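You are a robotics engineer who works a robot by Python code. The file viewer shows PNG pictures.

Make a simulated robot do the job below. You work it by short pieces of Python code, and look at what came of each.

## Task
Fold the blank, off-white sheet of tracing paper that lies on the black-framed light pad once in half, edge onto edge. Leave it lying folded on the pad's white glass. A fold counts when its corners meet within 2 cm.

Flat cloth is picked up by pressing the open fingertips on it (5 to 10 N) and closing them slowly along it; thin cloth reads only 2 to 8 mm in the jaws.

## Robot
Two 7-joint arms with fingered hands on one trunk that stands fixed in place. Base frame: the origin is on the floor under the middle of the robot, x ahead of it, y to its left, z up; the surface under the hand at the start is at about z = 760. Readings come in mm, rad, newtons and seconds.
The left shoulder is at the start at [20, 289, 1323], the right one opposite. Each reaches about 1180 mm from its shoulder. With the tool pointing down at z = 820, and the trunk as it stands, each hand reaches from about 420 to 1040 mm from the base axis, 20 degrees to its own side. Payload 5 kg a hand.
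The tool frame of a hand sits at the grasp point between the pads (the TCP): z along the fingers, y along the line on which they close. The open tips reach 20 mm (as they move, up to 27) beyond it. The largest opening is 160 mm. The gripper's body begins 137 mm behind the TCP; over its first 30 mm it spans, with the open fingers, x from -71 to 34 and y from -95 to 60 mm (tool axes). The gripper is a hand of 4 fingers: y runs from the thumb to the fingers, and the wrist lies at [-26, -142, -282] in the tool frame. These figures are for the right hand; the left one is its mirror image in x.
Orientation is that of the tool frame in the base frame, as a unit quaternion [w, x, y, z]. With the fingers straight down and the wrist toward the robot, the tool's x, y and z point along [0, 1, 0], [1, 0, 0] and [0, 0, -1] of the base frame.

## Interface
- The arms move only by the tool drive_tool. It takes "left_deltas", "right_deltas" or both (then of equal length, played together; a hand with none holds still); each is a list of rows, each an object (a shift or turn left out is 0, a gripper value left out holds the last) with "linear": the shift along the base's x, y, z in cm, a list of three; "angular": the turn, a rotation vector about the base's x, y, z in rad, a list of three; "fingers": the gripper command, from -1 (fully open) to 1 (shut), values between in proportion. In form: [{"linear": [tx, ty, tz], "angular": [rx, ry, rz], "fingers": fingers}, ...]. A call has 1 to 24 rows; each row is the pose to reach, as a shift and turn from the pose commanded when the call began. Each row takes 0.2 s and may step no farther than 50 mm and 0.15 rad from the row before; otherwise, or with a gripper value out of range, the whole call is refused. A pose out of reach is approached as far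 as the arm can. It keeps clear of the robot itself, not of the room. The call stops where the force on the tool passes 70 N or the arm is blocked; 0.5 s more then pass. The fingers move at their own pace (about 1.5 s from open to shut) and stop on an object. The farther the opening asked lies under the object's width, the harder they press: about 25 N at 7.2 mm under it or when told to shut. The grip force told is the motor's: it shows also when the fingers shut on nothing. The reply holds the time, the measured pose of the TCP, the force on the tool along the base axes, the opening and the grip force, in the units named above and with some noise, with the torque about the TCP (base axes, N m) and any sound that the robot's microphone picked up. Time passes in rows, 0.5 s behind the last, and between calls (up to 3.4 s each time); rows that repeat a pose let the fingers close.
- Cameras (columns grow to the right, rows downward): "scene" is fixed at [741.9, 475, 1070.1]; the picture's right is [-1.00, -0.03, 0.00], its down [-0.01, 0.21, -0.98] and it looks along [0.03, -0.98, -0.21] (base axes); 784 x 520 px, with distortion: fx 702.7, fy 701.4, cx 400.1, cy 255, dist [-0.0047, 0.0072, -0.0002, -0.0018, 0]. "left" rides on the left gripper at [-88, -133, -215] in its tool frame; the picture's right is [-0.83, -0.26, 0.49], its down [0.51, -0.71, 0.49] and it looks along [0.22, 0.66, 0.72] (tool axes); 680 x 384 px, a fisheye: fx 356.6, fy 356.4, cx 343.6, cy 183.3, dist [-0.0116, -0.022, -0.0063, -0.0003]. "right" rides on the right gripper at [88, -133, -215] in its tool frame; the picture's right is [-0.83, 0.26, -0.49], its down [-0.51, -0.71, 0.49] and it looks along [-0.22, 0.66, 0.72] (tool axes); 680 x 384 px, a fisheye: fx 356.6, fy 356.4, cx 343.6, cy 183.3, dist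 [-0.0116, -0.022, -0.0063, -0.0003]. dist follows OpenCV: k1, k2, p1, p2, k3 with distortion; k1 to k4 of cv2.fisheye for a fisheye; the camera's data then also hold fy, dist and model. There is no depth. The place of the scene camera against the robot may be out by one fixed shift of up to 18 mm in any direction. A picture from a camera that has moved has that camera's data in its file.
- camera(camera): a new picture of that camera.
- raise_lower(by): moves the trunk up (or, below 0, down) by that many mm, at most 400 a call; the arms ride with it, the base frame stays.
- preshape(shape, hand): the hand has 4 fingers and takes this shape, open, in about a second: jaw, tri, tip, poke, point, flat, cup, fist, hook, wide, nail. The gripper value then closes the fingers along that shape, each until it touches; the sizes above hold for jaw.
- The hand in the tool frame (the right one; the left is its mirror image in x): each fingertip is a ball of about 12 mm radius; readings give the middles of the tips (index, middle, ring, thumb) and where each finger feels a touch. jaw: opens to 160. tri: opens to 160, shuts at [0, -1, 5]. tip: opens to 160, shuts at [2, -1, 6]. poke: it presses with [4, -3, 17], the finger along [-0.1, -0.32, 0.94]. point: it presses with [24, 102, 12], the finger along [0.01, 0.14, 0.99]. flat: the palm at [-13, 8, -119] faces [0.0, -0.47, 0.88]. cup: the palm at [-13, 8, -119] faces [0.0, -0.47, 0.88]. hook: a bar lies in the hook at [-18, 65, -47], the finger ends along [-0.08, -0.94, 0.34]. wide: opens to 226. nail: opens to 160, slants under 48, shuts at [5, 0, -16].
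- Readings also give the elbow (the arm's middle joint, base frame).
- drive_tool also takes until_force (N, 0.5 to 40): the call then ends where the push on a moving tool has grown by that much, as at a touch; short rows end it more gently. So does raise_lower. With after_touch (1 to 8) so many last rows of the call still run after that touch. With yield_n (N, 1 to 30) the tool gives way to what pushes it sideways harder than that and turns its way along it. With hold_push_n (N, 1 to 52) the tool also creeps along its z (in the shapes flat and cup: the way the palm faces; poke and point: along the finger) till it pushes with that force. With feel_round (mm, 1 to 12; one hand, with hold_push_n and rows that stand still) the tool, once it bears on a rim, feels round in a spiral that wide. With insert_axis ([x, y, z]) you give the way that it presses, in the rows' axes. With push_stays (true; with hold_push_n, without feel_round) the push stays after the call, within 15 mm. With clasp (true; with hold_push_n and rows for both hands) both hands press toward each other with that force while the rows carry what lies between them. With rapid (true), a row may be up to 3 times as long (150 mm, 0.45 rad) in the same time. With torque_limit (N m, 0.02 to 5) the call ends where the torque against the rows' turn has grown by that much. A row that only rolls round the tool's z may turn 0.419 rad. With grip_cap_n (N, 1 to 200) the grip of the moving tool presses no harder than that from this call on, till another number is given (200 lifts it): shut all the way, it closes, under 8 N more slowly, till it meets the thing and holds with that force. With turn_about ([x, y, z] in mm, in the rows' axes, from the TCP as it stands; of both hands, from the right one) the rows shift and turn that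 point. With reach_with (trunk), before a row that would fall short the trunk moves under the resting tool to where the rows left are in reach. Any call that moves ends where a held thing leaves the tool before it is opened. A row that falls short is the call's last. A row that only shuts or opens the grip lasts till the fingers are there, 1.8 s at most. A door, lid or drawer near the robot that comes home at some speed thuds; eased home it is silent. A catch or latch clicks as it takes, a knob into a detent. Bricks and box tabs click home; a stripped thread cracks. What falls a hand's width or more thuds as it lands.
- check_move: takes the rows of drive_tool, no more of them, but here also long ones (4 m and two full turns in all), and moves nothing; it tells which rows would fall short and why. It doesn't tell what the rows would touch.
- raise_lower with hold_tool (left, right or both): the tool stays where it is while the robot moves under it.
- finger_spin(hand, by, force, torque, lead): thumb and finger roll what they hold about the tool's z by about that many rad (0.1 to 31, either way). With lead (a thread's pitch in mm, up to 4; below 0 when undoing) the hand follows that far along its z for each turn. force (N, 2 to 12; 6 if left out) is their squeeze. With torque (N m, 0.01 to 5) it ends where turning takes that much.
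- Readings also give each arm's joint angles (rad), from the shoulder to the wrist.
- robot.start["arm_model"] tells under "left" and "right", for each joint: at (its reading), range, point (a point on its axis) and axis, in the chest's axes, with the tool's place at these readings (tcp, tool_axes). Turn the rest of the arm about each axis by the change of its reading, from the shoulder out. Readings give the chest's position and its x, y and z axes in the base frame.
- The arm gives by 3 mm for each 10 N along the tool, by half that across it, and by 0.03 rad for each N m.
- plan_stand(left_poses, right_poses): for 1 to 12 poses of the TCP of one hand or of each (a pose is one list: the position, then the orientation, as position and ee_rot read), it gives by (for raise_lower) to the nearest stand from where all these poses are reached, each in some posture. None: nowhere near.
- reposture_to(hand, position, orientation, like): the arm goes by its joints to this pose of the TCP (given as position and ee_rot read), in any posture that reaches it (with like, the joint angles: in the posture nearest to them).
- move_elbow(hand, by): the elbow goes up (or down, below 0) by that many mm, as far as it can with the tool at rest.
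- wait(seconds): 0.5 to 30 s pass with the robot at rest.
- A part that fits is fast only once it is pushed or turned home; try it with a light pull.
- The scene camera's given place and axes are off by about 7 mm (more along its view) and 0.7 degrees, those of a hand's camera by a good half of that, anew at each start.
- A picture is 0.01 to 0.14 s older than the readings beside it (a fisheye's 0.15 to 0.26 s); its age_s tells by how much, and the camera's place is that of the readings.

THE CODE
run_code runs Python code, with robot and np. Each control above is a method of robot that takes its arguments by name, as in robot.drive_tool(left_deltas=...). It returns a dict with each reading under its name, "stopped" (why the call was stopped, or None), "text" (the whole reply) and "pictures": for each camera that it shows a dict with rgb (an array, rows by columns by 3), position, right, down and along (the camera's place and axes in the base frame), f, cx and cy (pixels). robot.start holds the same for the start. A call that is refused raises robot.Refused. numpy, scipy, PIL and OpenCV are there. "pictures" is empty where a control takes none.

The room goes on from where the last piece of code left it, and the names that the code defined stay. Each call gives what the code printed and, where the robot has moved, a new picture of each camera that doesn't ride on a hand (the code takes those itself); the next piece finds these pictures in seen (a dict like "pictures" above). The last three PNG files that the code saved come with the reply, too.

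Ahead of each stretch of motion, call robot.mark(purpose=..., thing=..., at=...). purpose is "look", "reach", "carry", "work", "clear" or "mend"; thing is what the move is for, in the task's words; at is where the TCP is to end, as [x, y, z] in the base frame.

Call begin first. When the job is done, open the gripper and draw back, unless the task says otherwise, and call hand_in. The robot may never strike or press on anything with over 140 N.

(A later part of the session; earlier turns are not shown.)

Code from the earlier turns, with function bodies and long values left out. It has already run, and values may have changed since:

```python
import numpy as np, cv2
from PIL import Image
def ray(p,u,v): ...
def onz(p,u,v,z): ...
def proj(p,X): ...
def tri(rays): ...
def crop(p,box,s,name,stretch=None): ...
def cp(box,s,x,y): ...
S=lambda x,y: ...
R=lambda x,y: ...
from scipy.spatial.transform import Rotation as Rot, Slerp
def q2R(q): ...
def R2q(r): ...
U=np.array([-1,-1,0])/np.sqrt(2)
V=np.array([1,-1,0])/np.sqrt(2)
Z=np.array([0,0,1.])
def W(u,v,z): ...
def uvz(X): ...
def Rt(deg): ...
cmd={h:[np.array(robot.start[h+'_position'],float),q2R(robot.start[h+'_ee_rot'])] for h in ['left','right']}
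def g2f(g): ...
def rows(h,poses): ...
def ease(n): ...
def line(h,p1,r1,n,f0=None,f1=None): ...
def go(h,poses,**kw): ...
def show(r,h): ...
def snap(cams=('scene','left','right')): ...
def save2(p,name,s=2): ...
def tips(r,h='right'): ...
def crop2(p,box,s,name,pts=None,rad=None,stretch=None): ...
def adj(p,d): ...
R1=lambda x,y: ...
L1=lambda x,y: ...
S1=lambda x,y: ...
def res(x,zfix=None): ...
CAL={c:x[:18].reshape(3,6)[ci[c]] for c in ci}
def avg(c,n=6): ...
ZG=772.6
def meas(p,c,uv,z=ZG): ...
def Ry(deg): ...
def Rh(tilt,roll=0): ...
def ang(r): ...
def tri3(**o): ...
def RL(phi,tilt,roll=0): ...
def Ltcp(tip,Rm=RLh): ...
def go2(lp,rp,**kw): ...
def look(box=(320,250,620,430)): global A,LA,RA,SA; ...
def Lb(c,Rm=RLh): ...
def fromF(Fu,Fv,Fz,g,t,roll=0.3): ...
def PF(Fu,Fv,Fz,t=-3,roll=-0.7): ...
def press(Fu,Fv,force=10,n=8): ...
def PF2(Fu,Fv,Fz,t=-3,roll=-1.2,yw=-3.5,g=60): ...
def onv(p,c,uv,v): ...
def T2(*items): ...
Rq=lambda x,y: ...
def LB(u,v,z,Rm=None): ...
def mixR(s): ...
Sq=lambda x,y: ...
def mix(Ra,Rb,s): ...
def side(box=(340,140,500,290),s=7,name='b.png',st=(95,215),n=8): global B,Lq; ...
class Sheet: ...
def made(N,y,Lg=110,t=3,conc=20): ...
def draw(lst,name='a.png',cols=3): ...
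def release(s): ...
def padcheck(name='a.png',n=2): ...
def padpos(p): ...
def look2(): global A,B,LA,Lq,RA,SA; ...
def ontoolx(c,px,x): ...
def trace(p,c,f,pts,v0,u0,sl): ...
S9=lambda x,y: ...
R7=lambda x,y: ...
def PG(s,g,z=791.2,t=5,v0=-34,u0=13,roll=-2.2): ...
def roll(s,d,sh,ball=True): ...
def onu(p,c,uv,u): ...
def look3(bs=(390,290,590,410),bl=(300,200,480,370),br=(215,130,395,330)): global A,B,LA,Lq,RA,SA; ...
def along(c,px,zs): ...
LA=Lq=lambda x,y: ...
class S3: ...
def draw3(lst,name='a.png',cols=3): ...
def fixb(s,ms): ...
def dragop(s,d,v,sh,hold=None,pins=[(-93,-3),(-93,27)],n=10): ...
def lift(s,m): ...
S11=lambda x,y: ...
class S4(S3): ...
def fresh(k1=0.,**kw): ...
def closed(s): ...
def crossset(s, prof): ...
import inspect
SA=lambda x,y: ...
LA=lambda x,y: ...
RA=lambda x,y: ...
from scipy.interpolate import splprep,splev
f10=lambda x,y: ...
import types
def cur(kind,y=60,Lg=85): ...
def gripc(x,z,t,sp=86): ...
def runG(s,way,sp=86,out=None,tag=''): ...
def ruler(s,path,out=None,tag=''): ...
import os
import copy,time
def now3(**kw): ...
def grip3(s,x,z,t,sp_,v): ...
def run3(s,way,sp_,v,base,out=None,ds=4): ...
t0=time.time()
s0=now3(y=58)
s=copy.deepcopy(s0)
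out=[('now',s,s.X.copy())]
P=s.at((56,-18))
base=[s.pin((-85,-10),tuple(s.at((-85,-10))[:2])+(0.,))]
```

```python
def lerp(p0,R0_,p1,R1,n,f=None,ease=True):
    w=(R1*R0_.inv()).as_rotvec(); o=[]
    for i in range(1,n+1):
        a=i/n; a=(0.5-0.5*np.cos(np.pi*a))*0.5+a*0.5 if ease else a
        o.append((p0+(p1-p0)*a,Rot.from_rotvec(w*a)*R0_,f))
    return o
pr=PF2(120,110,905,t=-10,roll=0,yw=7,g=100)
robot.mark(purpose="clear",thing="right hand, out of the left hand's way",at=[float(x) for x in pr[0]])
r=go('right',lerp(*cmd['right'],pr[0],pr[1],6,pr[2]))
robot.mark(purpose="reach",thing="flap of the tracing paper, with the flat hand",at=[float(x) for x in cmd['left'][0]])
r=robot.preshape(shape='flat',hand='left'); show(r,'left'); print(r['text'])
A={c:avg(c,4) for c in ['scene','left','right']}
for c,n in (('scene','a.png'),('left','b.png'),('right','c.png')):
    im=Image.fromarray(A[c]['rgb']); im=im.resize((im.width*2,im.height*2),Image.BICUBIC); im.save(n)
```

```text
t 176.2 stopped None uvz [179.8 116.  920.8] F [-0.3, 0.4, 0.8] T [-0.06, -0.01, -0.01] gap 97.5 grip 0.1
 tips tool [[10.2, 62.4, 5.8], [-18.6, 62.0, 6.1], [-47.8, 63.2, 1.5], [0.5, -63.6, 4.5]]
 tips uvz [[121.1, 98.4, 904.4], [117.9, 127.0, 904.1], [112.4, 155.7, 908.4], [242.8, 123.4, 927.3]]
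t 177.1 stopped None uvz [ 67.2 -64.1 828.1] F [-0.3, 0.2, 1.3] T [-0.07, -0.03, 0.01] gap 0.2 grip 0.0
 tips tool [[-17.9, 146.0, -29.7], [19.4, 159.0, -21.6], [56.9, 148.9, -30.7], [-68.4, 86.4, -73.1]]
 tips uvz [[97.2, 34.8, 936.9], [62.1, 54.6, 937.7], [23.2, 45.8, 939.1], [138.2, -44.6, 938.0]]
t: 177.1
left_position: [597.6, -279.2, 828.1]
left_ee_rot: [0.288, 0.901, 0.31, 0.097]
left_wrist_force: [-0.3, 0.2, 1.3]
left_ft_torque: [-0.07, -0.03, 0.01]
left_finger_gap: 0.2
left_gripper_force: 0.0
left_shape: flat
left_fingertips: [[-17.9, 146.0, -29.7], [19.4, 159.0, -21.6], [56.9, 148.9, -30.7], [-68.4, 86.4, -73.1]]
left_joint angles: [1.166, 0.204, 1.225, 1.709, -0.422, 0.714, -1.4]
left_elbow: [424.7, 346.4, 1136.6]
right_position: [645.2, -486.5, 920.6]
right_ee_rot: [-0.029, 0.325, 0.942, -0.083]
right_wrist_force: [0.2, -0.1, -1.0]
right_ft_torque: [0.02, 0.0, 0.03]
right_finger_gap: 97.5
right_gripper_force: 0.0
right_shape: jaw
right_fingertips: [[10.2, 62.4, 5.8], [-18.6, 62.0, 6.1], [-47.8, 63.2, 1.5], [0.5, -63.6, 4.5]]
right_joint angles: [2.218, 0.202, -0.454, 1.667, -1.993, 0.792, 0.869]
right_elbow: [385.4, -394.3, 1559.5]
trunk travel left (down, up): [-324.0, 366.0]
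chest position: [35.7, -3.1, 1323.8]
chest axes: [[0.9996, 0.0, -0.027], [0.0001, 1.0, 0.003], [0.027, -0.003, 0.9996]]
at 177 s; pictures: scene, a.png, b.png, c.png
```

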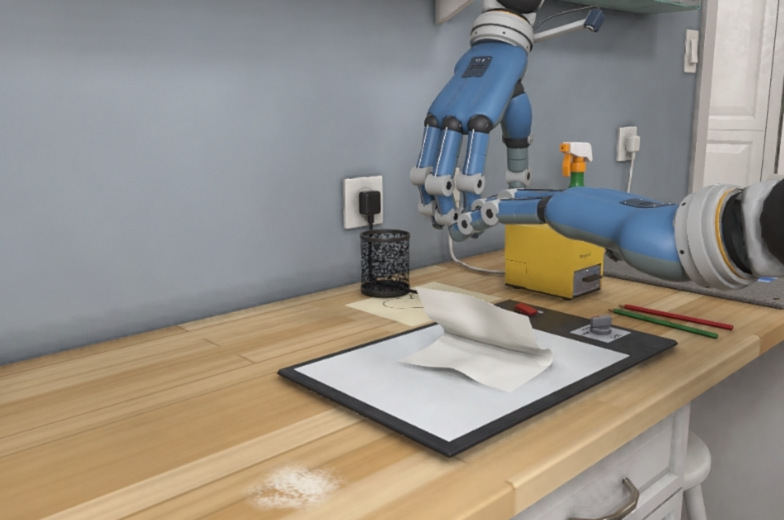

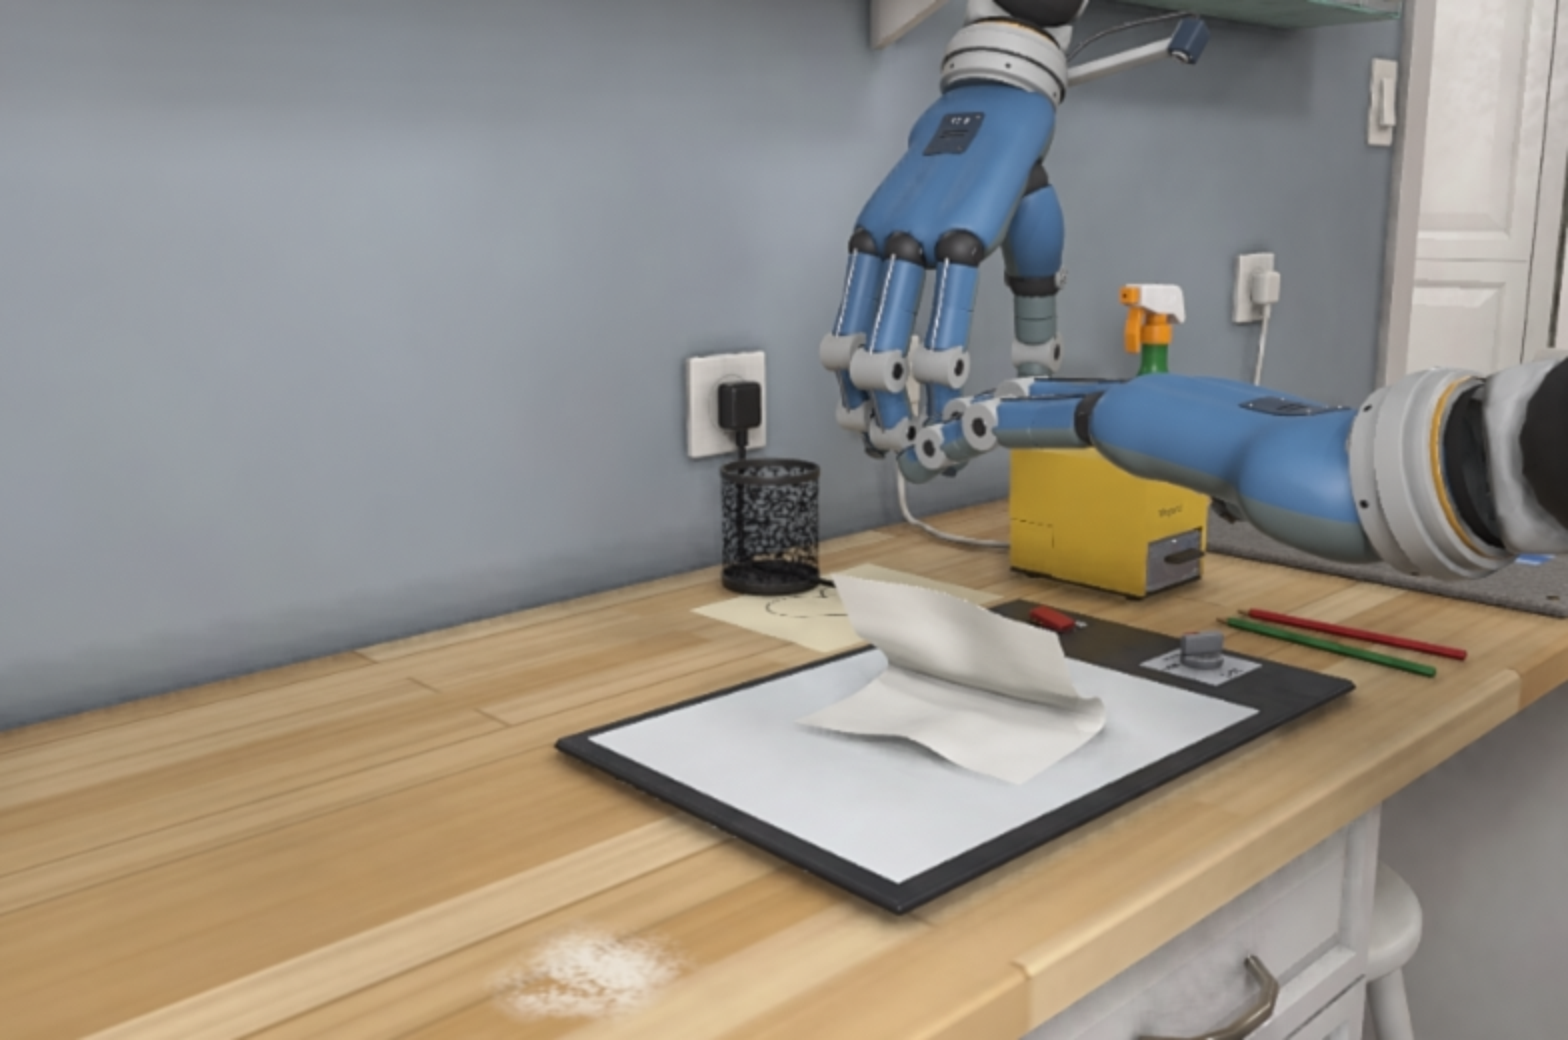

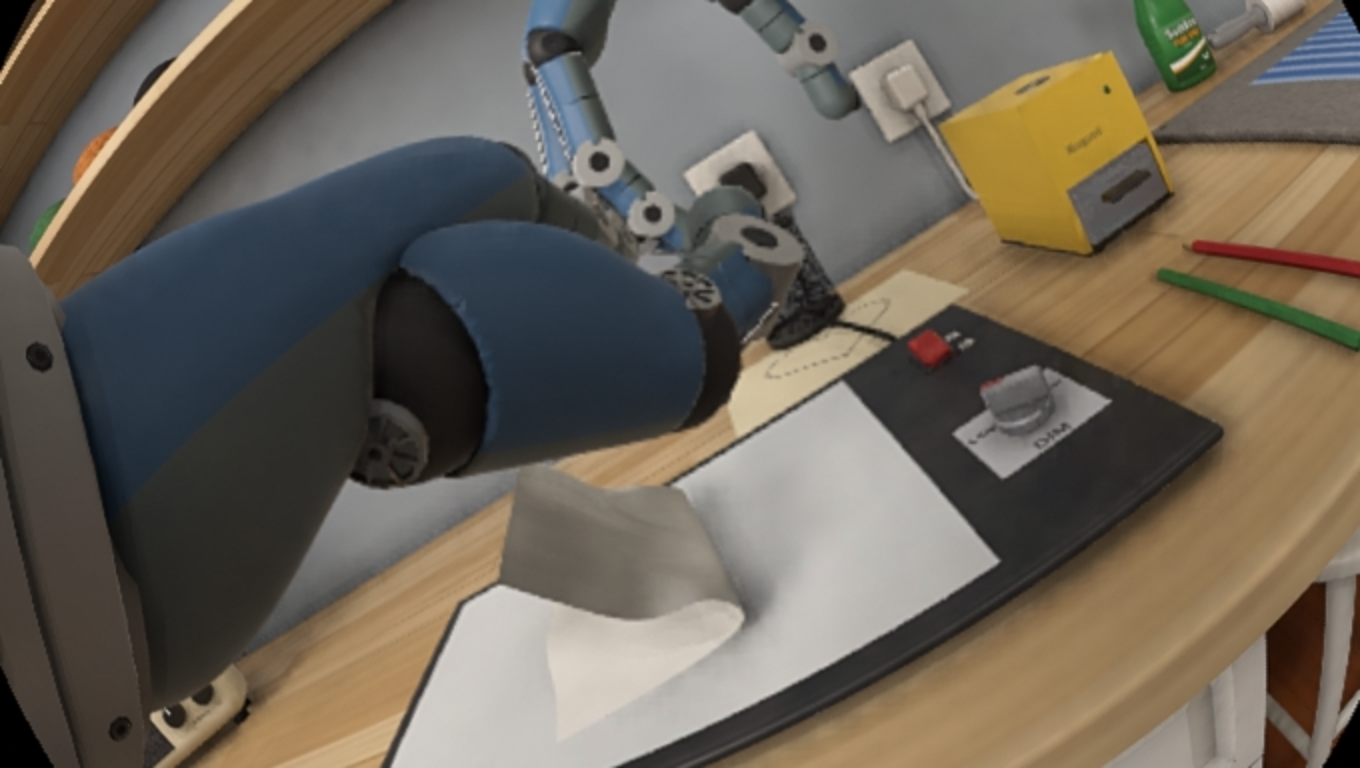

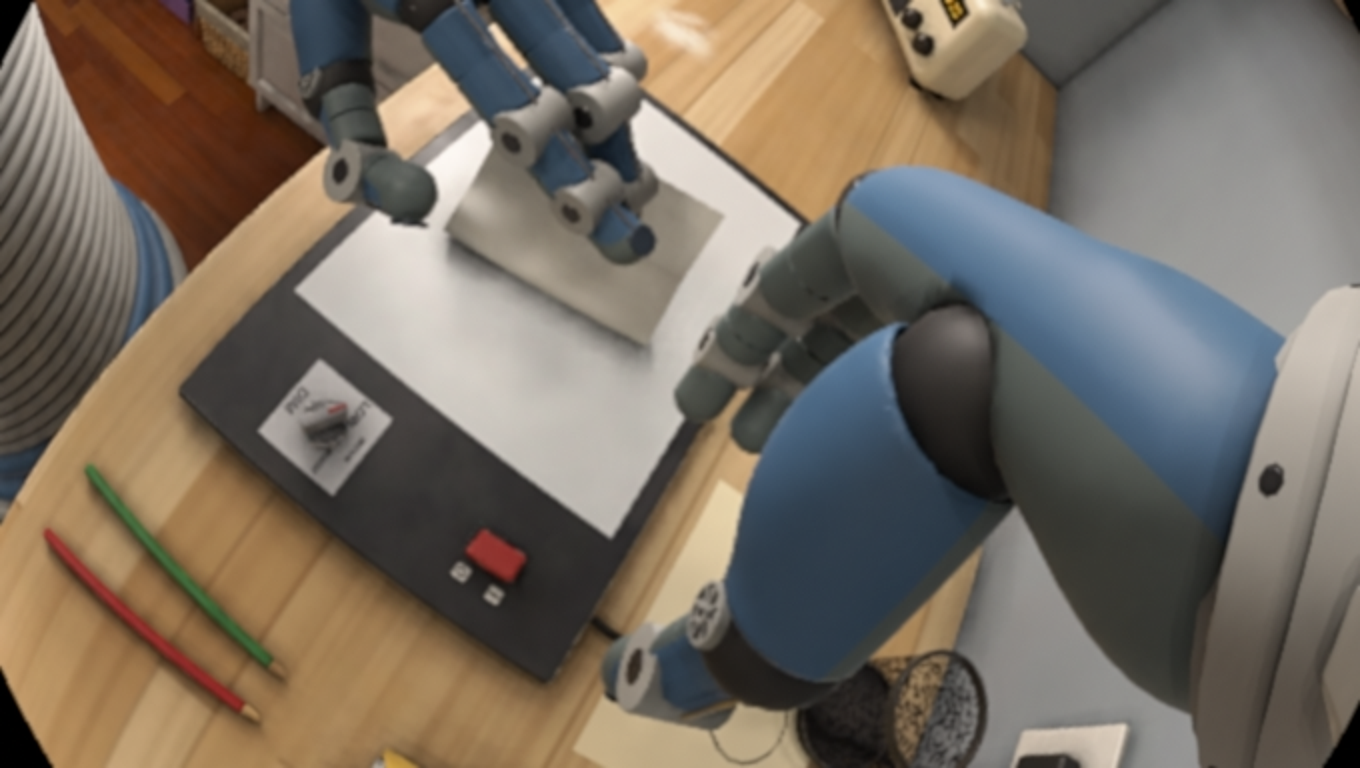

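```python
A={c:avg(c,24) for c in ['scene','left','right']}
bl=(240,222,385,378); crop2(A['left'],bl,9,'b.png',stretch=(80,230)); LA=lambda x,y:cp(bl,9,x,y)
br=(212,60,372,185); crop2(A['right'],br,10,'c.png',stretch=(80,200)); RA=lambda x,y:cp(br,10,x,y)
bs=(430,170,784,310); crop2(A['scene'],bs,5,'a.png'); SA=lambda x,y:cp(bs,5,x,y)
```

```text
at 177 s; pictures: b.png, c.png, a.png
```

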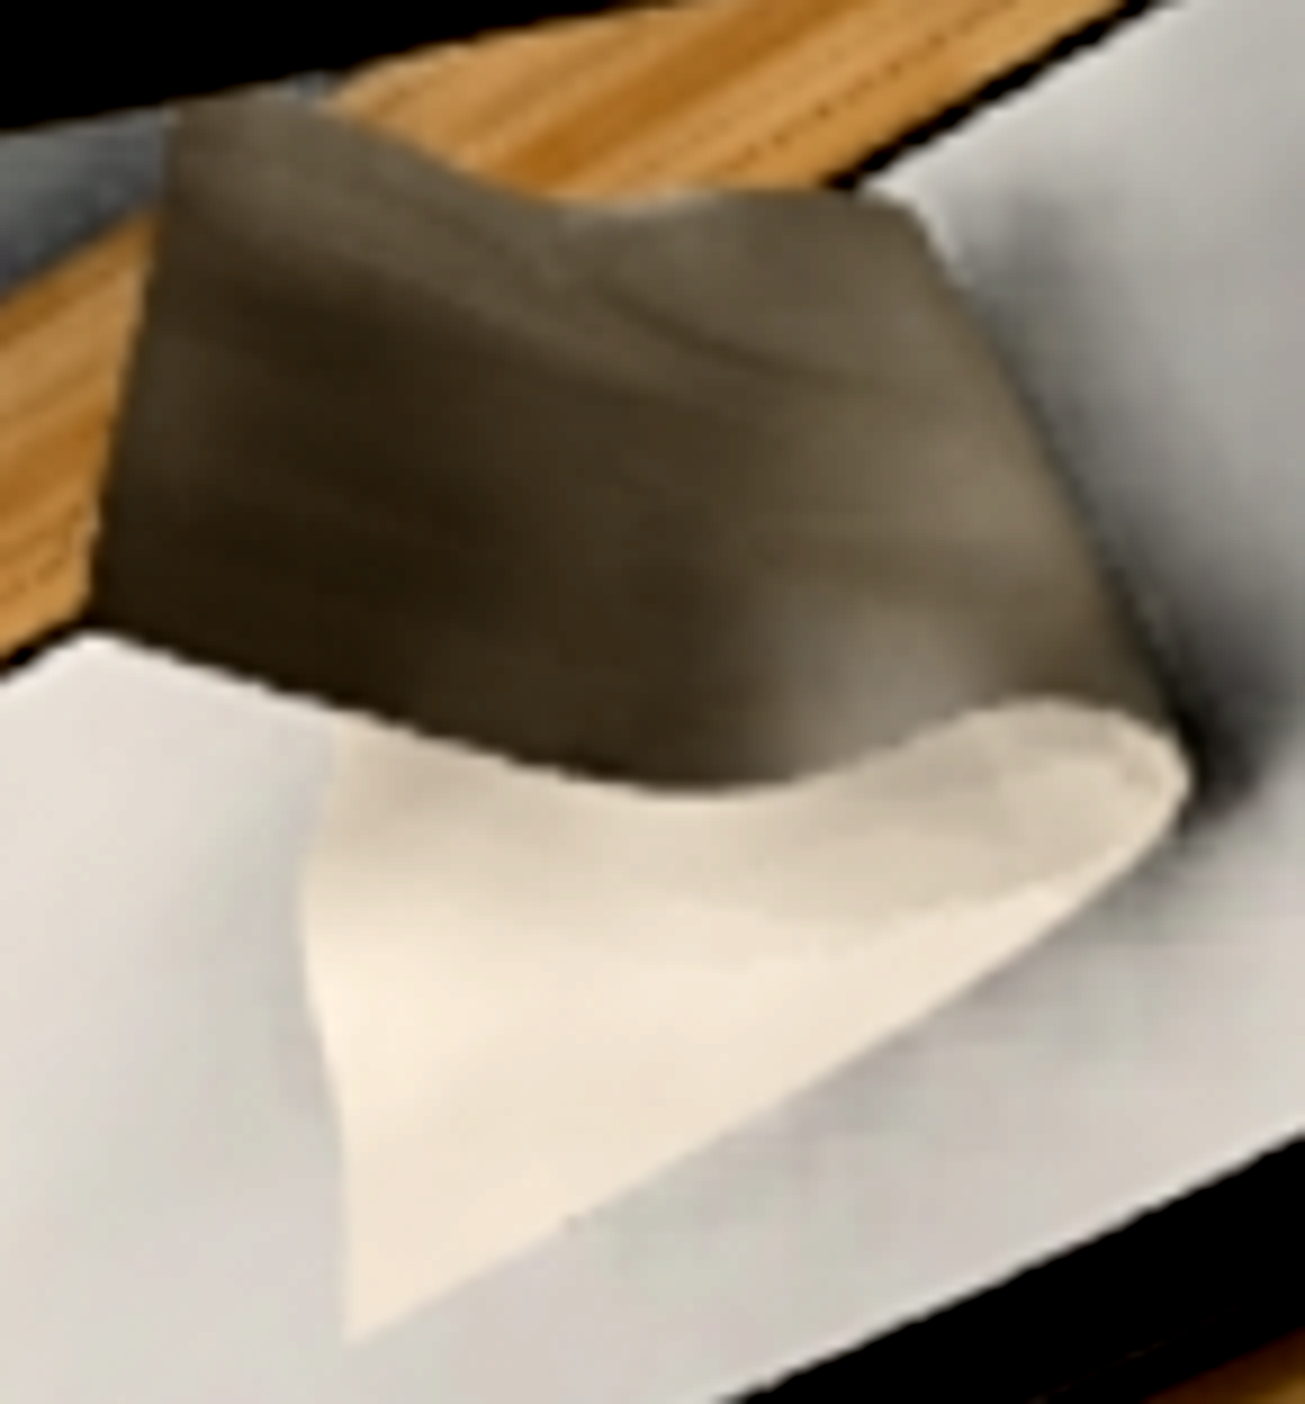

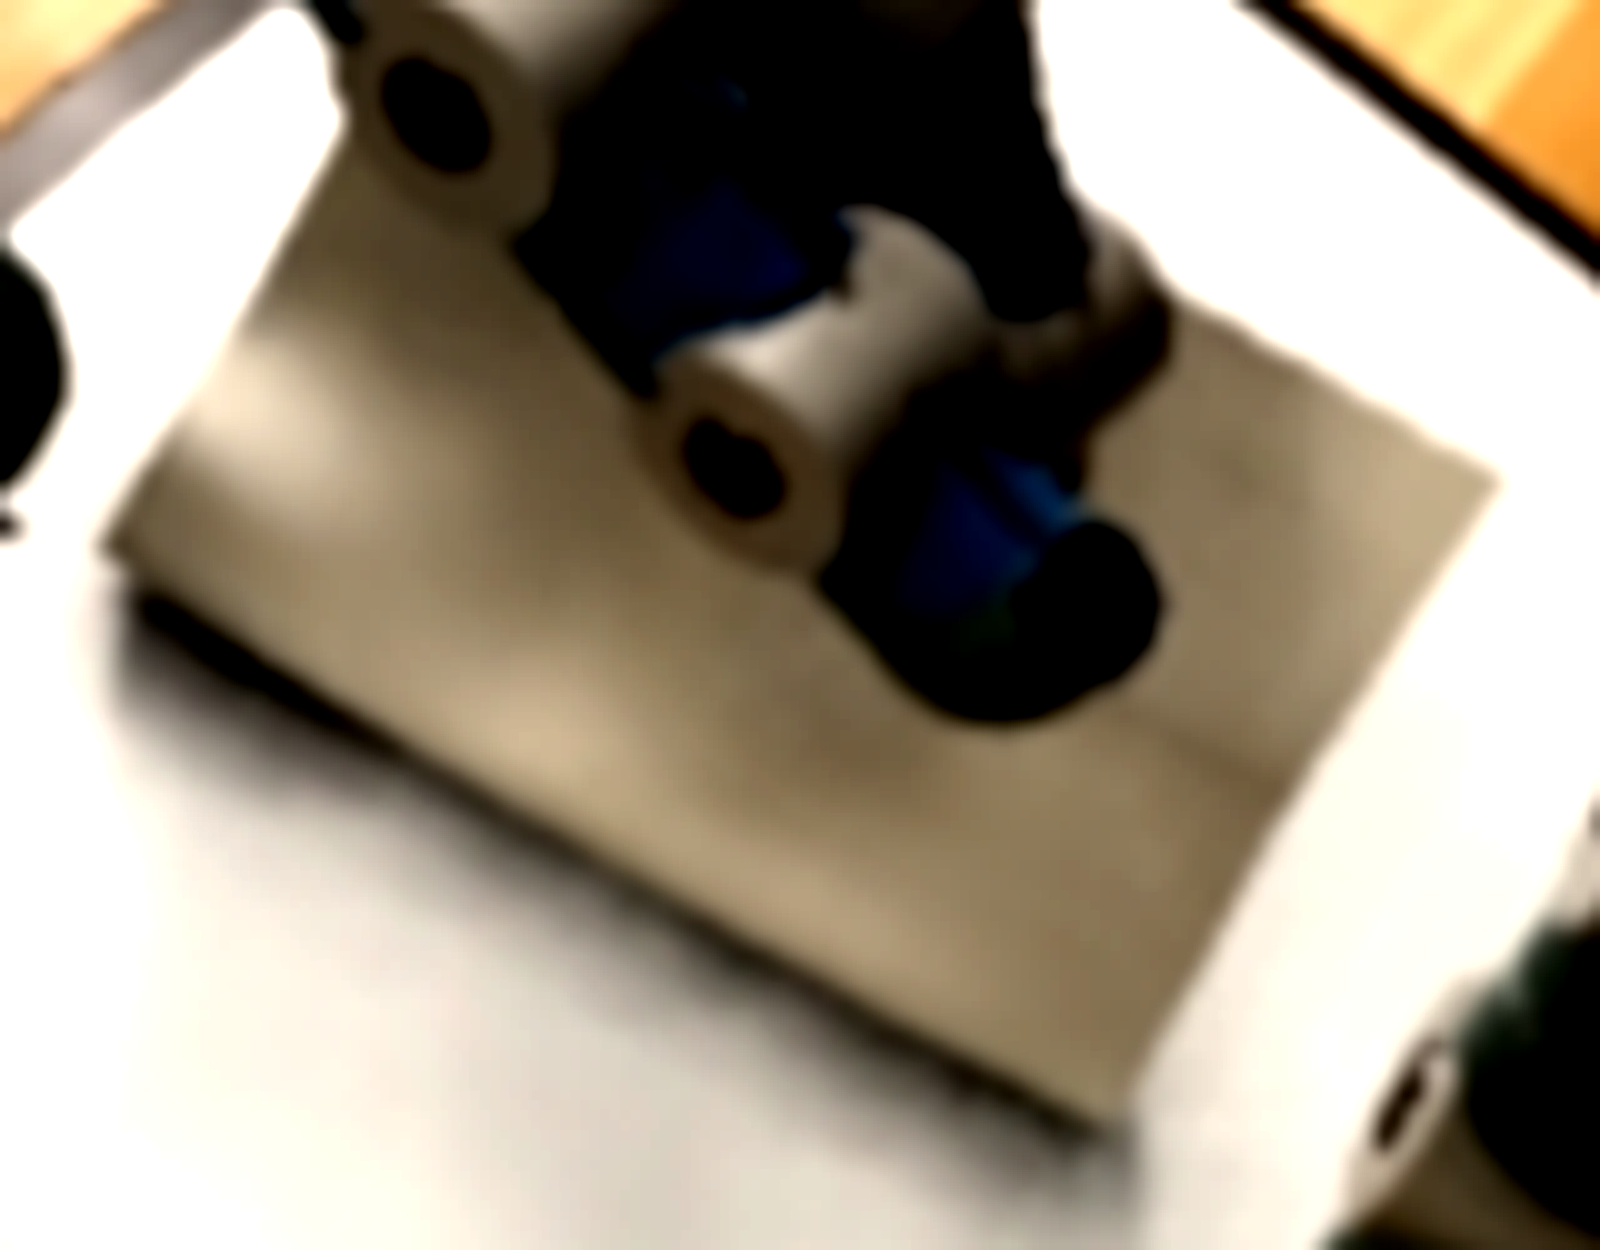

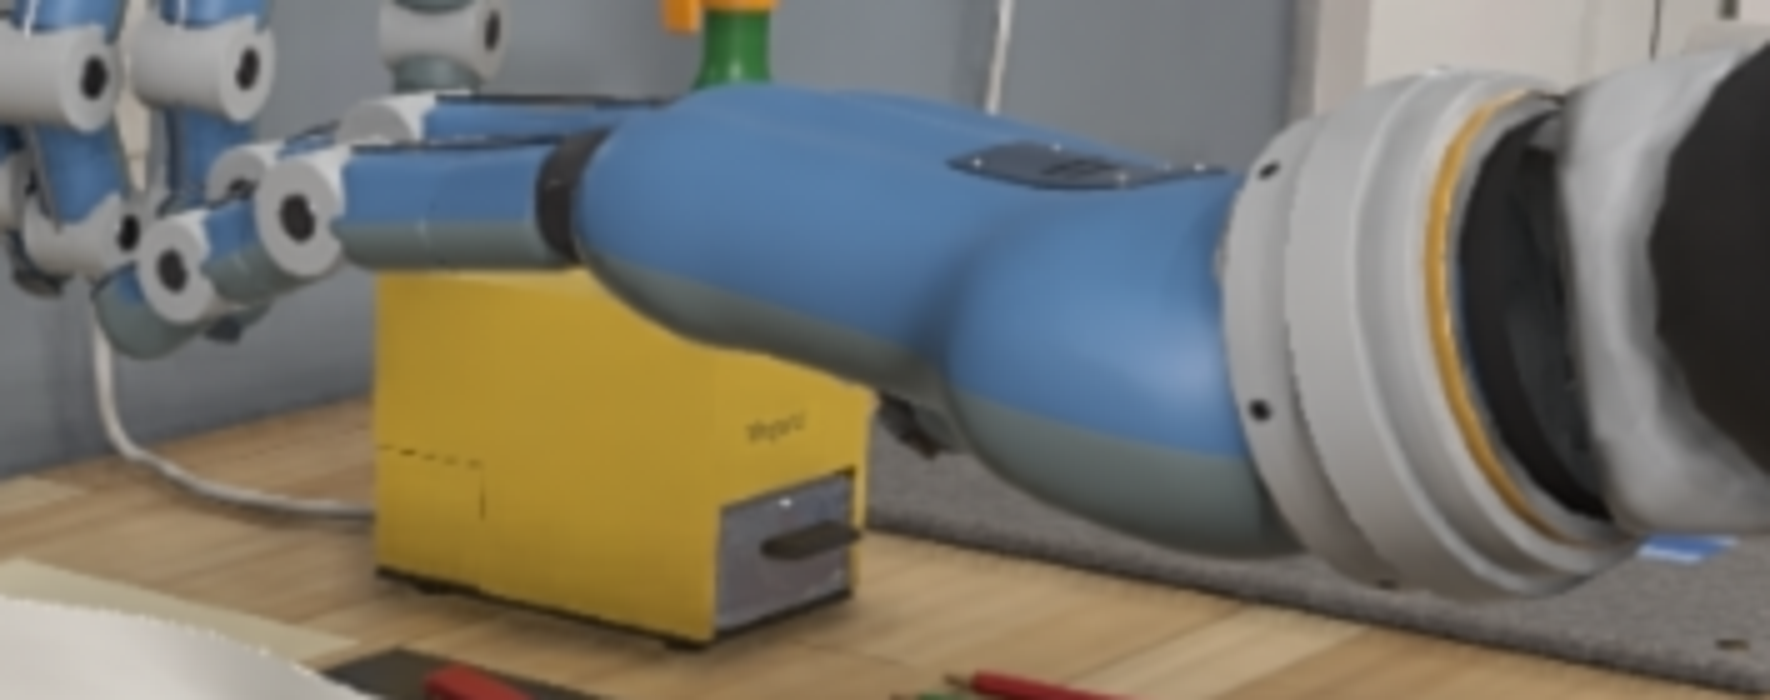

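```python
from scipy.ndimage import map_coordinates,gaussian_filter
from scipy.optimize import least_squares
def refine(p,f,pts,n,w=2.0):
    g=gaussian_filter(p['rgb'].astype(float).mean(2),.4)
    P=np.array([f(*q) for q in pts]); tck,_=splprep(P.T,s=0,k=2); tt=np.linspace(0,1,n); C=np.array(splev(tt,tck)).T; D=np.array(splev(tt,tck,der=1)).T; D/=np.linalg.norm(D,axis=1)[:,None]; Nn=np.stack([-D[:,1],D[:,0]],1)
    o=np.linspace(-w,w,41); res=[]
    for c,nn in zip(C,Nn):
        q=c+o[:,None]*nn; v=map_coordinates(g,[q[:,1],q[:,0]],order=3); d=np.abs(np.gradient(v)); d=np.maximum(d-.5*d.max(),0); res.append(c+nn*(d@o)/d.sum())
    return np.array(res)
Lp=[(365,1330),(480,1268),(600,1205),(750,1122),(900,1025),(1020,940),(1110,868),(1165,820),(1188,782),(1172,745),(1130,715),(1070,698),(1010,703),(940,727),(870,757),(790,783),(710,794),(630,788),(540,768),(440,738),(300,695),(120,636)]
Lc=refine(A['left'],LA,Lp,150)
Sc=refine(A['scene'],f10,[(1170,1110),(1300,1030),(1450,925),(1540,865),(1572,822),(1581,770),(1562,715)],40,1.5)
Sc2=refine(A['scene'],f10,[(1450,680),(1420,640),(1390,550),(1360,470),(1333,390)],25,1.5)
pl=adj(A['left'],CAL['left']); psn=adj(A['scene'],CAL['scene']); prr=adj(A['right'],CAL['right'])
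Rc=refine(A['right'],RA,[(110,520),(170,430),(240,325),(300,215),(338,140)],20,1.5)
def curve(V_,kind):
    Pn=np.vstack([2*V_[0]-V_[1],V_,2*V_[-1]-V_[-2]]); t=np.linspace(0,1,13)[:-1][:,None]
    if kind=='bs': Bm=np.hstack([(1-t)**3,3*t**3-6*t**2+4,-3*t**3+3*t**2+3*t+1,t**3])/6
    else: Bm=np.hstack([-t**3+2*t**2-t,3*t**3-5*t**2+2,-3*t**3+4*t**2+t,t**3-t**2])/2
    return np.vstack([Bm@Pn[i:i+4] for i in range(len(V_)-1)]+[V_[-1:]])
def chain(q,N):
    h=199/N*q[3]; a=q[4:4+N]; b=q[4+N:]; d=np.stack([np.cos(a)*np.cos(b),np.sin(b),np.sin(a)*np.cos(b)],1)*h
    L=np.vstack([[0,0,0],np.cumsum(d,0)]); c,s_=np.cos(.13),np.sin(.13)
    L=np.stack([L[:,0]*c-L[:,1]*s_,L[:,0]*s_+L[:,1]*c,L[:,2]],1)+q[:3]
    return np.array([W(*x) for x in L])
def sd(P,C):
    a=C[:-1]; d=C[1:]-a; t=np.clip(((P[:,None]-a)*d).sum(2)/np.maximum((d*d).sum(1),1e-9),0,1); r=P[:,None]-a-t[...,None]*d; dd=np.linalg.norm(r,axis=2); k=dd.argmin(1); i=np.arange(len(P))
    return dd[i,k]*np.sign(r[i,k,0]*d[k,1]-r[i,k,1]*d[k,0])
def res(q,N,kind):
    V_=chain(q,N); C=curve(V_,kind); b=q[4+N:]
    e=[sd(Lc,proj(pl,C)),.6*sd(np.vstack([Sc,Sc2]),proj(psn,C)),.3*sd(Rc,proj(prr,C)),proj(pl,V_[0])[0]-LA(348,1342),proj(pl,V_[-1])[0]-LA(88,625),proj(psn,V_[0])[0]-f10(1150,1122),proj(psn,V_[-1])[0]-f10(1328,375),np.diff(b)*4,b*1.5,[(q[3]-1)*60]]
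    return np.concatenate(e)
fits={}
for kind in ('bs','cr'):
    for N in (6,8,9,10,11,12,13,14,16,20):
        m=(np.arange(N)+.5)*199/N-99.5
        a=np.radians(np.interp(m,[-100,-8,8,24,42,58,100],[0,8,125,175,150,122,122]))
        q=np.r_[-32,-79.5,772.6,1,a,np.zeros(N)]
        r_=least_squares(res,q,args=(N,kind),x_scale=np.r_[5,5,5,.03,np.ones(2*N)*.1],max_nfev=25); fits[kind,N]=r_.x
        print(kind,N,'cost %.1f'%r_.cost,'rmsL %.2f'%np.sqrt((r_.fun[:150]**2).mean()),'scale %.3f'%r_.x[3],np.degrees(np.diff(r_.x[4:4+N])).round().astype(int))
```

```text
bs 6 cost 133.3 rmsL 1.09 scale 1.110 [ -9  20 149 -24 -21]
bs 8 cost 33.5 rmsL 0.40 scale 1.076 [ -6  -6  16 125  37 -53   6]
bs 9 cost 41.2 rmsL 0.50 scale 1.071 [ -6   3 -11  91  96 -25 -35  11]
bs 10 cost 19.3 rmsL 0.28 scale 1.056 [ -9  -1  -5  22 113  47 -38 -18   7]
bs 11 cost 24.7 rmsL 0.36 scale 1.053 [ -2  -6   5 -12  87  83  11 -45  -5   4]
bs 12 cost 15.4 rmsL 0.25 scale 1.043 [ -5  -7   2  -4  22 105  47 -12 -34   0   2]
bs 13 cost 18.3 rmsL 0.31 scale 1.042 [ -4  -2  -4   6 -11  85  74  26 -33 -21   0   3]
bs 14 cost 12.8 rmsL 0.23 scale 1.035 [ -6  -5  -4   3  -3  22 100  41  11 -35 -12   0   3]
bs 16 cost 11.1 rmsL 0.20 scale 1.030 [ -6  -3  -4  -1   3  -2  23  96  35  24 -28 -19  -7   2   2]
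bs 20 cost 9.4 rmsL 0.17 scale 1.023 [ -9   2  -7  -1   1  -2   5  -2  25  90  24  35  -8 -19 -16  -5  -2   3
   1]
cr 6 cost 154.0 rmsL 1.31 scale 1.031 [ -5  13 144 -22 -12]
cr 8 cost 45.3 rmsL 0.56 scale 1.028 [-14   1   8 115  47 -40  -3]
cr 9 cost 57.5 rmsL 0.49 scale 1.042 [ -3  -2   2  89  92 -40 -19   2]
cr 10 cost 15.5 rmsL 0.34 scale 1.009 [ -8  -5   0  14 110  47 -31 -15   3]
cr 11 cost 36.7 rmsL 0.42 scale 1.027 [ -3  -3   0   1  81  68  27 -44  -9   3]
cr 12 cost 10.2 rmsL 0.23 scale 1.004 [ -7  -6   0   1  16 104  48 -18 -22  -4   3]
cr 13 cost 26.0 rmsL 0.38 scale 1.014 [ -3  -3  -2   0   1  76  70  29 -31 -18  -2   3]
cr 14 cost 9.2 rmsL 0.21 scale 1.004 [ -6  -5  -3   0   1  18  98  47   1 -26 -11  -1   3]
cr 16 cost 9.1 rmsL 0.21 scale 1.004 [ -7  -4  -4   0   2   2  19  92  44  11 -22 -16  -6   1   2]
cr 20 cost 8.3 rmsL 0.18 scale 1.005 [ -8  -2  -6  -2   1   0   3   2  22  84  36  25  -7 -19 -13  -6  -2   3
   1]
at 177 s; pictures: none, as the robot has not moved
```

```python
def now3(**kw):
    s=S4(**kw); s.k1=0; s.rest[s.line==0]=np.pi-np.radians(4)-s.y[s.line==0]
    s.rest[s.line==round(50/s.h)]=np.radians(-30); s.rest[s.line==-1]=np.radians(10)
    nz=s.hv_<-45
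    s.rest[(s.line==1)&nz]=np.radians(56); s.rest[(s.line==2)&nz]=np.radians(-15)
    s.free(); s.X[:,:2]-=s.at((0,0))[:2]; return s
def hand(xr,vt,zr,rho,slope=13):
    # ring tip centre at (xr,vt,zr+12); returns balls of ring, middle, index
    c,sn=np.cos(np.radians(rho)),np.sin(np.radians(rho)); ex=np.array([c,0,sn]); up=np.array([-sn,0,c]); o=[]
    for k,(dx,dv,cv) in enumerate(((0,0,.065),(37.5,10,0),(75,-2,-.065))):
        for l in np.arange(0,110,9.): o.append(tuple(np.array([xr,vt+dv-l,zr+12])+ex*(dx+cv*l)+up*l*np.tan(np.radians(slope))))
    return o
def rollsim(s,sr=78,vt=10,rho=24,shift=62,out=None,extra=None,slope=13):
    base=[s.pin((-92,v),(-92,v,0.)) for v in (-20,20)]
    def rec(t):
        if out is not None: out.append((t+'\n'+'\n'.join(str(k)+str(s.rests(k)) for k in range(-1,5)),s,s.X.copy()))
    p=s.at((sr,vt))
    for z in np.linspace(p[2],1.5,12):
        x=s.at((sr,vt))[0]; s.pins=base+[s.pin((sr,vt),(None,None,z))]; s.balls=hand(x,vt,z+.5,rho+z*.3,slope); s.step(25)
    x0=s.at((sr,vt))[0]; rec('down')
    def mv(a,b,r0,r1,ex=None):
        n=int(max(3,abs(b-a)/3.5))
        for k in range(1,n+1):
            x=a+(b-a)*k/n; s.pins=base+[s.pin((sr,vt),(x,vt,1.5))]; s.balls=hand(x,vt,2,r0+(r1-r0)*k/n,slope)+(ex(x,k/n) if ex else []); s.step(25)
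    mv(x0,-sr+33,rho,rho,extra); rec('33'); mv(-sr+33,-sr+shift,rho,rho,extra); rec('shift')
    mv(-sr+shift,-sr+shift,rho,10,extra); rec('lower'); mv(-sr+shift,-sr+shift,10,rho,extra)
    mv(-sr+shift,-sr,rho,rho,extra); mv(-sr,-sr,rho,2); rec('back')
    s.balls=[]
    for z in np.linspace(2,40,8): s.pins=base+[s.pin((sr,vt),(None,None,z))]; s.step(25)
    c=s.free(); rec('free '+str(c)); return c
t0=time.time(); s0=now3(y=58); print(s0.corners())
out=[]; s=copy.deepcopy(s0); print(rollsim(s,out=out),time.time()-t0); draw3(out,'a.png',3)
```

```text
[[21.0, -1.0, 61.0], [24.0, -1.0, 68.0]]
[[15.0, 4.0, 1.0], [21.0, 3.0, 13.0]] 5.155737638473511
at 177 s; pictures: a.png
```

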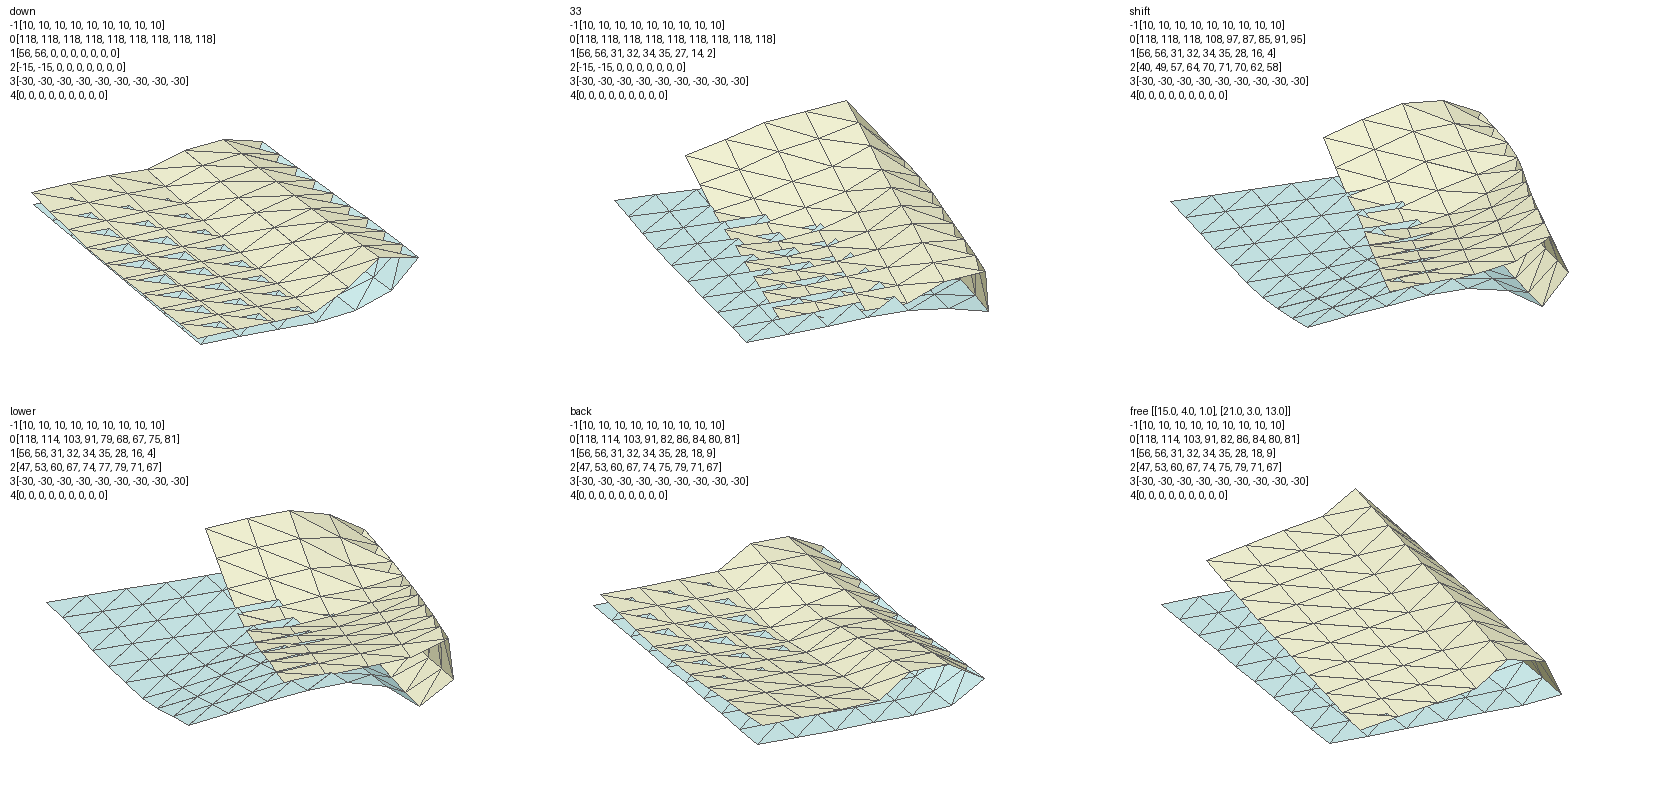

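```python
def flatA(s):
    for z in np.linspace(20,2.5,6): s.pins=[s.pin((-92,v),(-92,v,0.)) for v in (-20,20)]+[s.pin((90,0),(-90+z*.5,None,2))]+[s.pin((15,v),(None,None,z)) for v in (-50,0,25,50)]+[s.pin((-15,v),(None,None,0.)) for v in (-50,0,25,50)]; s.step(25)
    return s.free()
t0=time.time()
for kw in (dict(),dict(ni=15,nj=11),dict(ni=11,nj=9),dict(Lg=120.)):
    s0=now3(y=58,**kw); print(kw,s0.corners())
    for sr,vt,rho,sh in ((78,10,24,40),(78,10,24,52),(78,25,18,52),(68,15,24,45)):
        s=copy.deepcopy(s0); c=rollsim(s,sr,vt,rho,sh); print('  ',(sr,vt,rho,sh),c,'| B',s.rests(1)[::2],'C',s.rests(2)[::2],'D',s.rests(3)[::2],'->',flatA(s))
print(time.time()-t0)
```

```text
{} [[21.0, -1.0, 61.0], [24.0, -1.0, 68.0]]
   (78, 10, 24, 40) [[5.0, 3.0, 11.0], [10.0, 2.0, 24.0]] | B [56, 41, 56, 60, 40] C [-15, 0, 0, 15, 21] D [-30, -30, -30, -30, -30] -> [[5.0, 2.0, 3.0], [8.0, 2.0, 8.0]]
   (78, 10, 24, 52) [[7.0, 4.0, 22.0], [16.0, 3.0, 39.0]] | B [56, 32, 34, 27, 7] C [-14, 12, 33, 53, 56] D [-30, -30, -30, -30, -30] -> [[5.0, 3.0, 1.0], [10.0, 3.0, 11.0]]
   (78, 25, 18, 52) [[6.0, 3.0, 24.0], [13.0, 2.0, 37.0]] | B [56, 24, 38, 40, 38] C [-15, 0, 3, 24, 48] D [-30, -30, -30, -30, -30] -> [[3.0, 3.0, 7.0], [8.0, 3.0, 13.0]]
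   (68, 15, 24, 45) [[6.0, 4.0, 1.0], [14.0, 4.0, 1.0]] | B [56, 27, 27, 25, 10] C [-13, 20, 53, 76, 86] D [-30, -30, -30, -30, -30] -> [[6.0, 4.0, 1.0], [14.0, 4.0, 1.0]]
{'ni': 15, 'nj': 11} [[18.0, -1.0, 56.0], [21.0, -1.0, 63.0]]
   (78, 10, 24, 40) [[4.0, 3.0, 9.0], [9.0, 3.0, 21.0]] | B [56, 20, 30, 25, 0] C [-15, 0, 22, 48, 49] D [0, 0, 0, 0, 0] -> [[4.0, 3.0, 6.0], [8.0, 3.0, 16.0]]
   (78, 10, 24, 52) [[9.0, 4.0, 1.0], [14.0, 3.0, 12.0]] | B [56, 0, 0, 0, 0] C [21, 42, 69, 87, 63] D [0, 0, 0, 0, 0] -> [[9.0, 3.0, 1.0], [13.0, 3.0, 8.0]]
   (78, 25, 18, 52) [[7.0, 3.0, 31.0], [16.0, 2.0, 43.0]] | B [56, 8, 9, 7, 7] C [-15, 0, 18, 42, 63] D [0, 0, 0, 0, 0] -> [[3.0, 3.0, 17.0], [10.0, 3.0, 25.0]]
   (68, 15, 24, 45) [[5.0, 2.0, 1.0], [8.0, 2.0, 9.0]] | B [56, 0, 0, 0, 0] C [-6, 27, 53, 49, 30] D [0, 0, 0, 0, 26] -> [[5.0, 2.0, 1.0], [8.0, 2.0, 9.0]]
{'ni': 11, 'nj': 9} [[16.0, -1.0, 53.0], [18.0, -1.0, 60.0]]
   (78, 10, 24, 40) [[7.0, 3.0, 3.0], [13.0, 3.0, 3.0]] | B [56, 59, 79, 76] C [-15, 0, 0, 0] D [-30, -30, -30, -30] -> [[7.0, 3.0, 3.0], [13.0, 3.0, 3.0]]
   (78, 10, 24, 52) [[15.0, 2.0, 1.0], [21.0, 2.0, 1.0]] | B [56, 50, 52, 48] C [33, 59, 59, 75] D [-30, -30, -30, -30] -> [[15.0, 2.0, 1.0], [21.0, 2.0, 1.0]]
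   (78, 25, 18, 52) [[6.0, 4.0, 6.0], [13.0, 4.0, 16.0]] | B [56, 43, 59, 73] C [-15, 0, 0, 4] D [-30, -30, -30, -30] -> [[6.0, 3.0, 4.0], [11.0, 3.0, 5.0]]
   (68, 15, 24, 45) [[7.0, 5.0, 2.0], [16.0, 5.0, 5.0]] | B [56, 54, 65, 71] C [-15, 0, 9, 34] D [-30, -30, -30, -30] -> [[7.0, 4.0, 1.0], [14.0, 4.0, 1.0]]
{'Lg': 120.0} [[44.0, -2.0, 80.0], [45.0, -2.0, 85.0]]
   (78, 10, 24, 40) [[14.0, 1.0, 42.0], [19.0, 0.0, 51.0]] | B [56, 40, 55, 60, 40] C [-15, 0, 0, 15, 21] D [-30, -30, -30, -30, -30] -> [[9.0, 1.0, 31.0], [12.0, 1.0, 35.0]]
   (78, 10, 24, 52) [[20.0, 0.0, 50.0], [28.0, -0.0, 63.0]] | B [56, 32, 34, 28, 7] C [-14, 12, 33, 53, 56] D [-30, -30, -30, -30, -30] -> [[9.0, 1.0, 30.0], [13.0, 1.0, 37.0]]
   (78, 25, 18, 52) [[21.0, -0.0, 54.0], [26.0, -0.0, 63.0]] | B [56, 25, 38, 40, 38] C [-15, 0, 4, 24, 48] D [-30, -30, -30, -30, -30] -> [[11.0, 1.0, 39.0], [14.0, 1.0, 42.0]]
   (68, 15, 24, 45) [[6.0, 4.0, 2.0], [14.0, 4.0, 6.0]] | B [56, 26, 27, 26, 11] C [-12, 21, 54, 76, 86] D [-30, -30, -30, -30, -30] -> [[6.0, 4.0, 2.0], [14.0, 4.0, 6.0]]
70.62635159492493
at 177 s; pictures: none, as the robot has not moved
```

```python
SH0=[57.1,6.3,7.4]
def SH(x,y,z):
    c,s_=np.cos(np.radians(SH0[2])),np.sin(np.radians(SH0[2])); return W(SH0[0]+x*c-y*s_,SH0[1]+x*s_+y*c,ZG+z)
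def xyz(X=None,uv=None):
    q=np.array(uvz(X) if uv is None else uv,float); c,s_=np.cos(np.radians(SH0[2])),np.sin(np.radians(SH0[2])); du,dv=q[...,0]-SH0[0],q[...,1]-SH0[1]
    return np.stack([du*c+dv*s_,-du*s_+dv*c,q[...,2]-ZG],-1).round(1)
nt=np.array([0,-.47,.88]); nt/=np.linalg.norm(nt); ft=np.array([0,nt[2],-nt[1]])
RF0=Rot.from_matrix(np.stack([-U,V,-Z],1)@np.linalg.inv(np.stack([np.array([1.,0,0]),ft,nt],1)))
def RF(rho,pitch=0,yaw=None):
    yaw=SH0[2] if yaw is None else yaw
    return Rot.from_rotvec(Z*np.radians(yaw))*Rot.from_rotvec(-U*np.radians(pitch))*Rot.from_rotvec(-V*np.radians(rho))*RF0
RING=np.array([57,159,-40.])
def LF(x,y,z,rho=24,pitch=0,yaw=None,f=None):
    Rm=RF(rho,pitch,yaw); return (SH(x,y,z)-Rm.apply(RING),Rm,f)
# flange and heel from the scene picture
pL,RLn=cmd['left']
def ontool(xy,xt):
    o,d=ray(psn,*SA(*xy)); o=RLn.inv().apply(o-pL); d=RLn.inv().apply(d); return (o+d*(xt-o[0])/d[0]).round(0)
for nm,xy,xt in (('flange top',(1440,68),26),('flange bot',(1520,597),26),('heel',(1230,555),45),('palm',(760,352),45),('prox',(430,268),52),('PIP',(297,215),66),('DIP',(170,270),68)):
    q=ontool(xy,xt); print(nm,q,'f %.0f up %.0f'%((q-RING)@ft,-(q-RING)@nt))
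tg=LF(-25,12,98,26,0,f=-1); print(uvz(tg[0]))
path=lerp(*cmd['left'],tg[0],tg[1],6,-1)
print(robot.check_move(left_deltas=rows('left',path+[LF(-66,12,14),LF(10,12,14),LF(-66,12,14,2,3)]))['text'])
```

```text
flange top [  26.  -61. -247.] f -292 up 79
flange bot [  26. -129. -189.] f -324 up -4
heel [  45.  -94. -166.] f -283 up -8
palm [  45.    2. -123.] f -178 up -1
prox [ 52.  73. -81.] f -95 up -4
PIP [ 66. 100. -74.] f -68 up 2
DIP [ 68. 122. -39.] f -32 up -18
[145.1 -92.6 796.5]
every row is in reach
left fingertips at the last pose, as now bent (base frame): [[652.0, -330.0, 774.0], [687.0, -311.0, 772.0], [700.0, -273.0, 775.0], [564.0, -326.0, 791.0]]
at 177 s; pictures: scene
```

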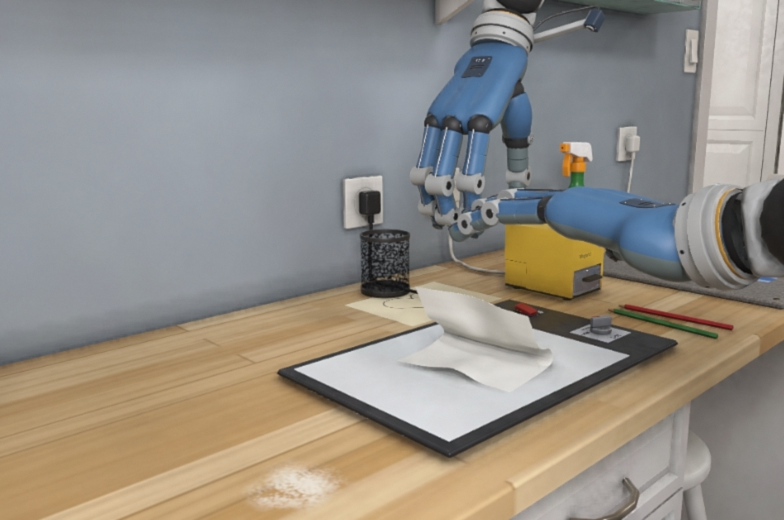

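```python
def showL(r):
    p=np.array(r['left_position']); Rm=q2R(r['left_ee_rot']); T=p+Rm.apply(np.array(r['left_fingertips']))
    print(' L tips xyz (index,middle,ring,thumb)',xyz(T).tolist(),'F',r.get('left_mean force',r['left_wrist_force']))
def lookF(bs=(370,280,600,410),bl=(200,170,440,370),br=(180,40,400,220)):
    global A,SA,LA,RA
    A={c:avg(c,6) for c in ['scene','left','right']}
    crop2(A['scene'],bs,7,'a.png',stretch=(60,240)); SA=lambda x,y:cp(bs,7,x,y)
    crop2(A['left'],bl,6,'b.png',stretch=(40,235)); LA=lambda x,y:cp(bl,6,x,y)
    crop2(A['right'],br,6,'c.png',stretch=(50,230)); RA=lambda x,y:cp(br,6,x,y)
tg=LF(-22,12,88,26,2,f=-1)
robot.mark(purpose="reach",thing="flap of the tracing paper",at=[float(x) for x in tg[0]])
r=go('left',lerp(*cmd['left'],tg[0],tg[1],7,-1)); showL(r); lookF()
```

```text
t 179.2 stopped None uvz [147.6 -97.1 792.1] F [-0.2, 0.8, -0.5] T [0.04, -0.04, 0.0] gap 0.2 grip 0.0
 tips tool [[-20.0, 148.3, -33.3], [18.7, 168.3, -30.8], [56.7, 156.0, -37.7], [-65.7, 88.8, -75.6]]
 tips uvz [[106.3, 16.3, 886.6], [66.3, 29.7, 875.4], [34.3, 10.7, 859.3], [152.3, -49.7, 917.2]]
 L tips xyz (index,middle,ring,thumb) [[50.1, 3.6, 114.0], [12.1, 22.0, 102.8], [-22.0, 7.3, 86.7], [87.2, -67.8, 144.6]] F [-0.2, 0.8, -0.5]
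at 179 s; pictures: scene, a.png, b.png, c.png
```

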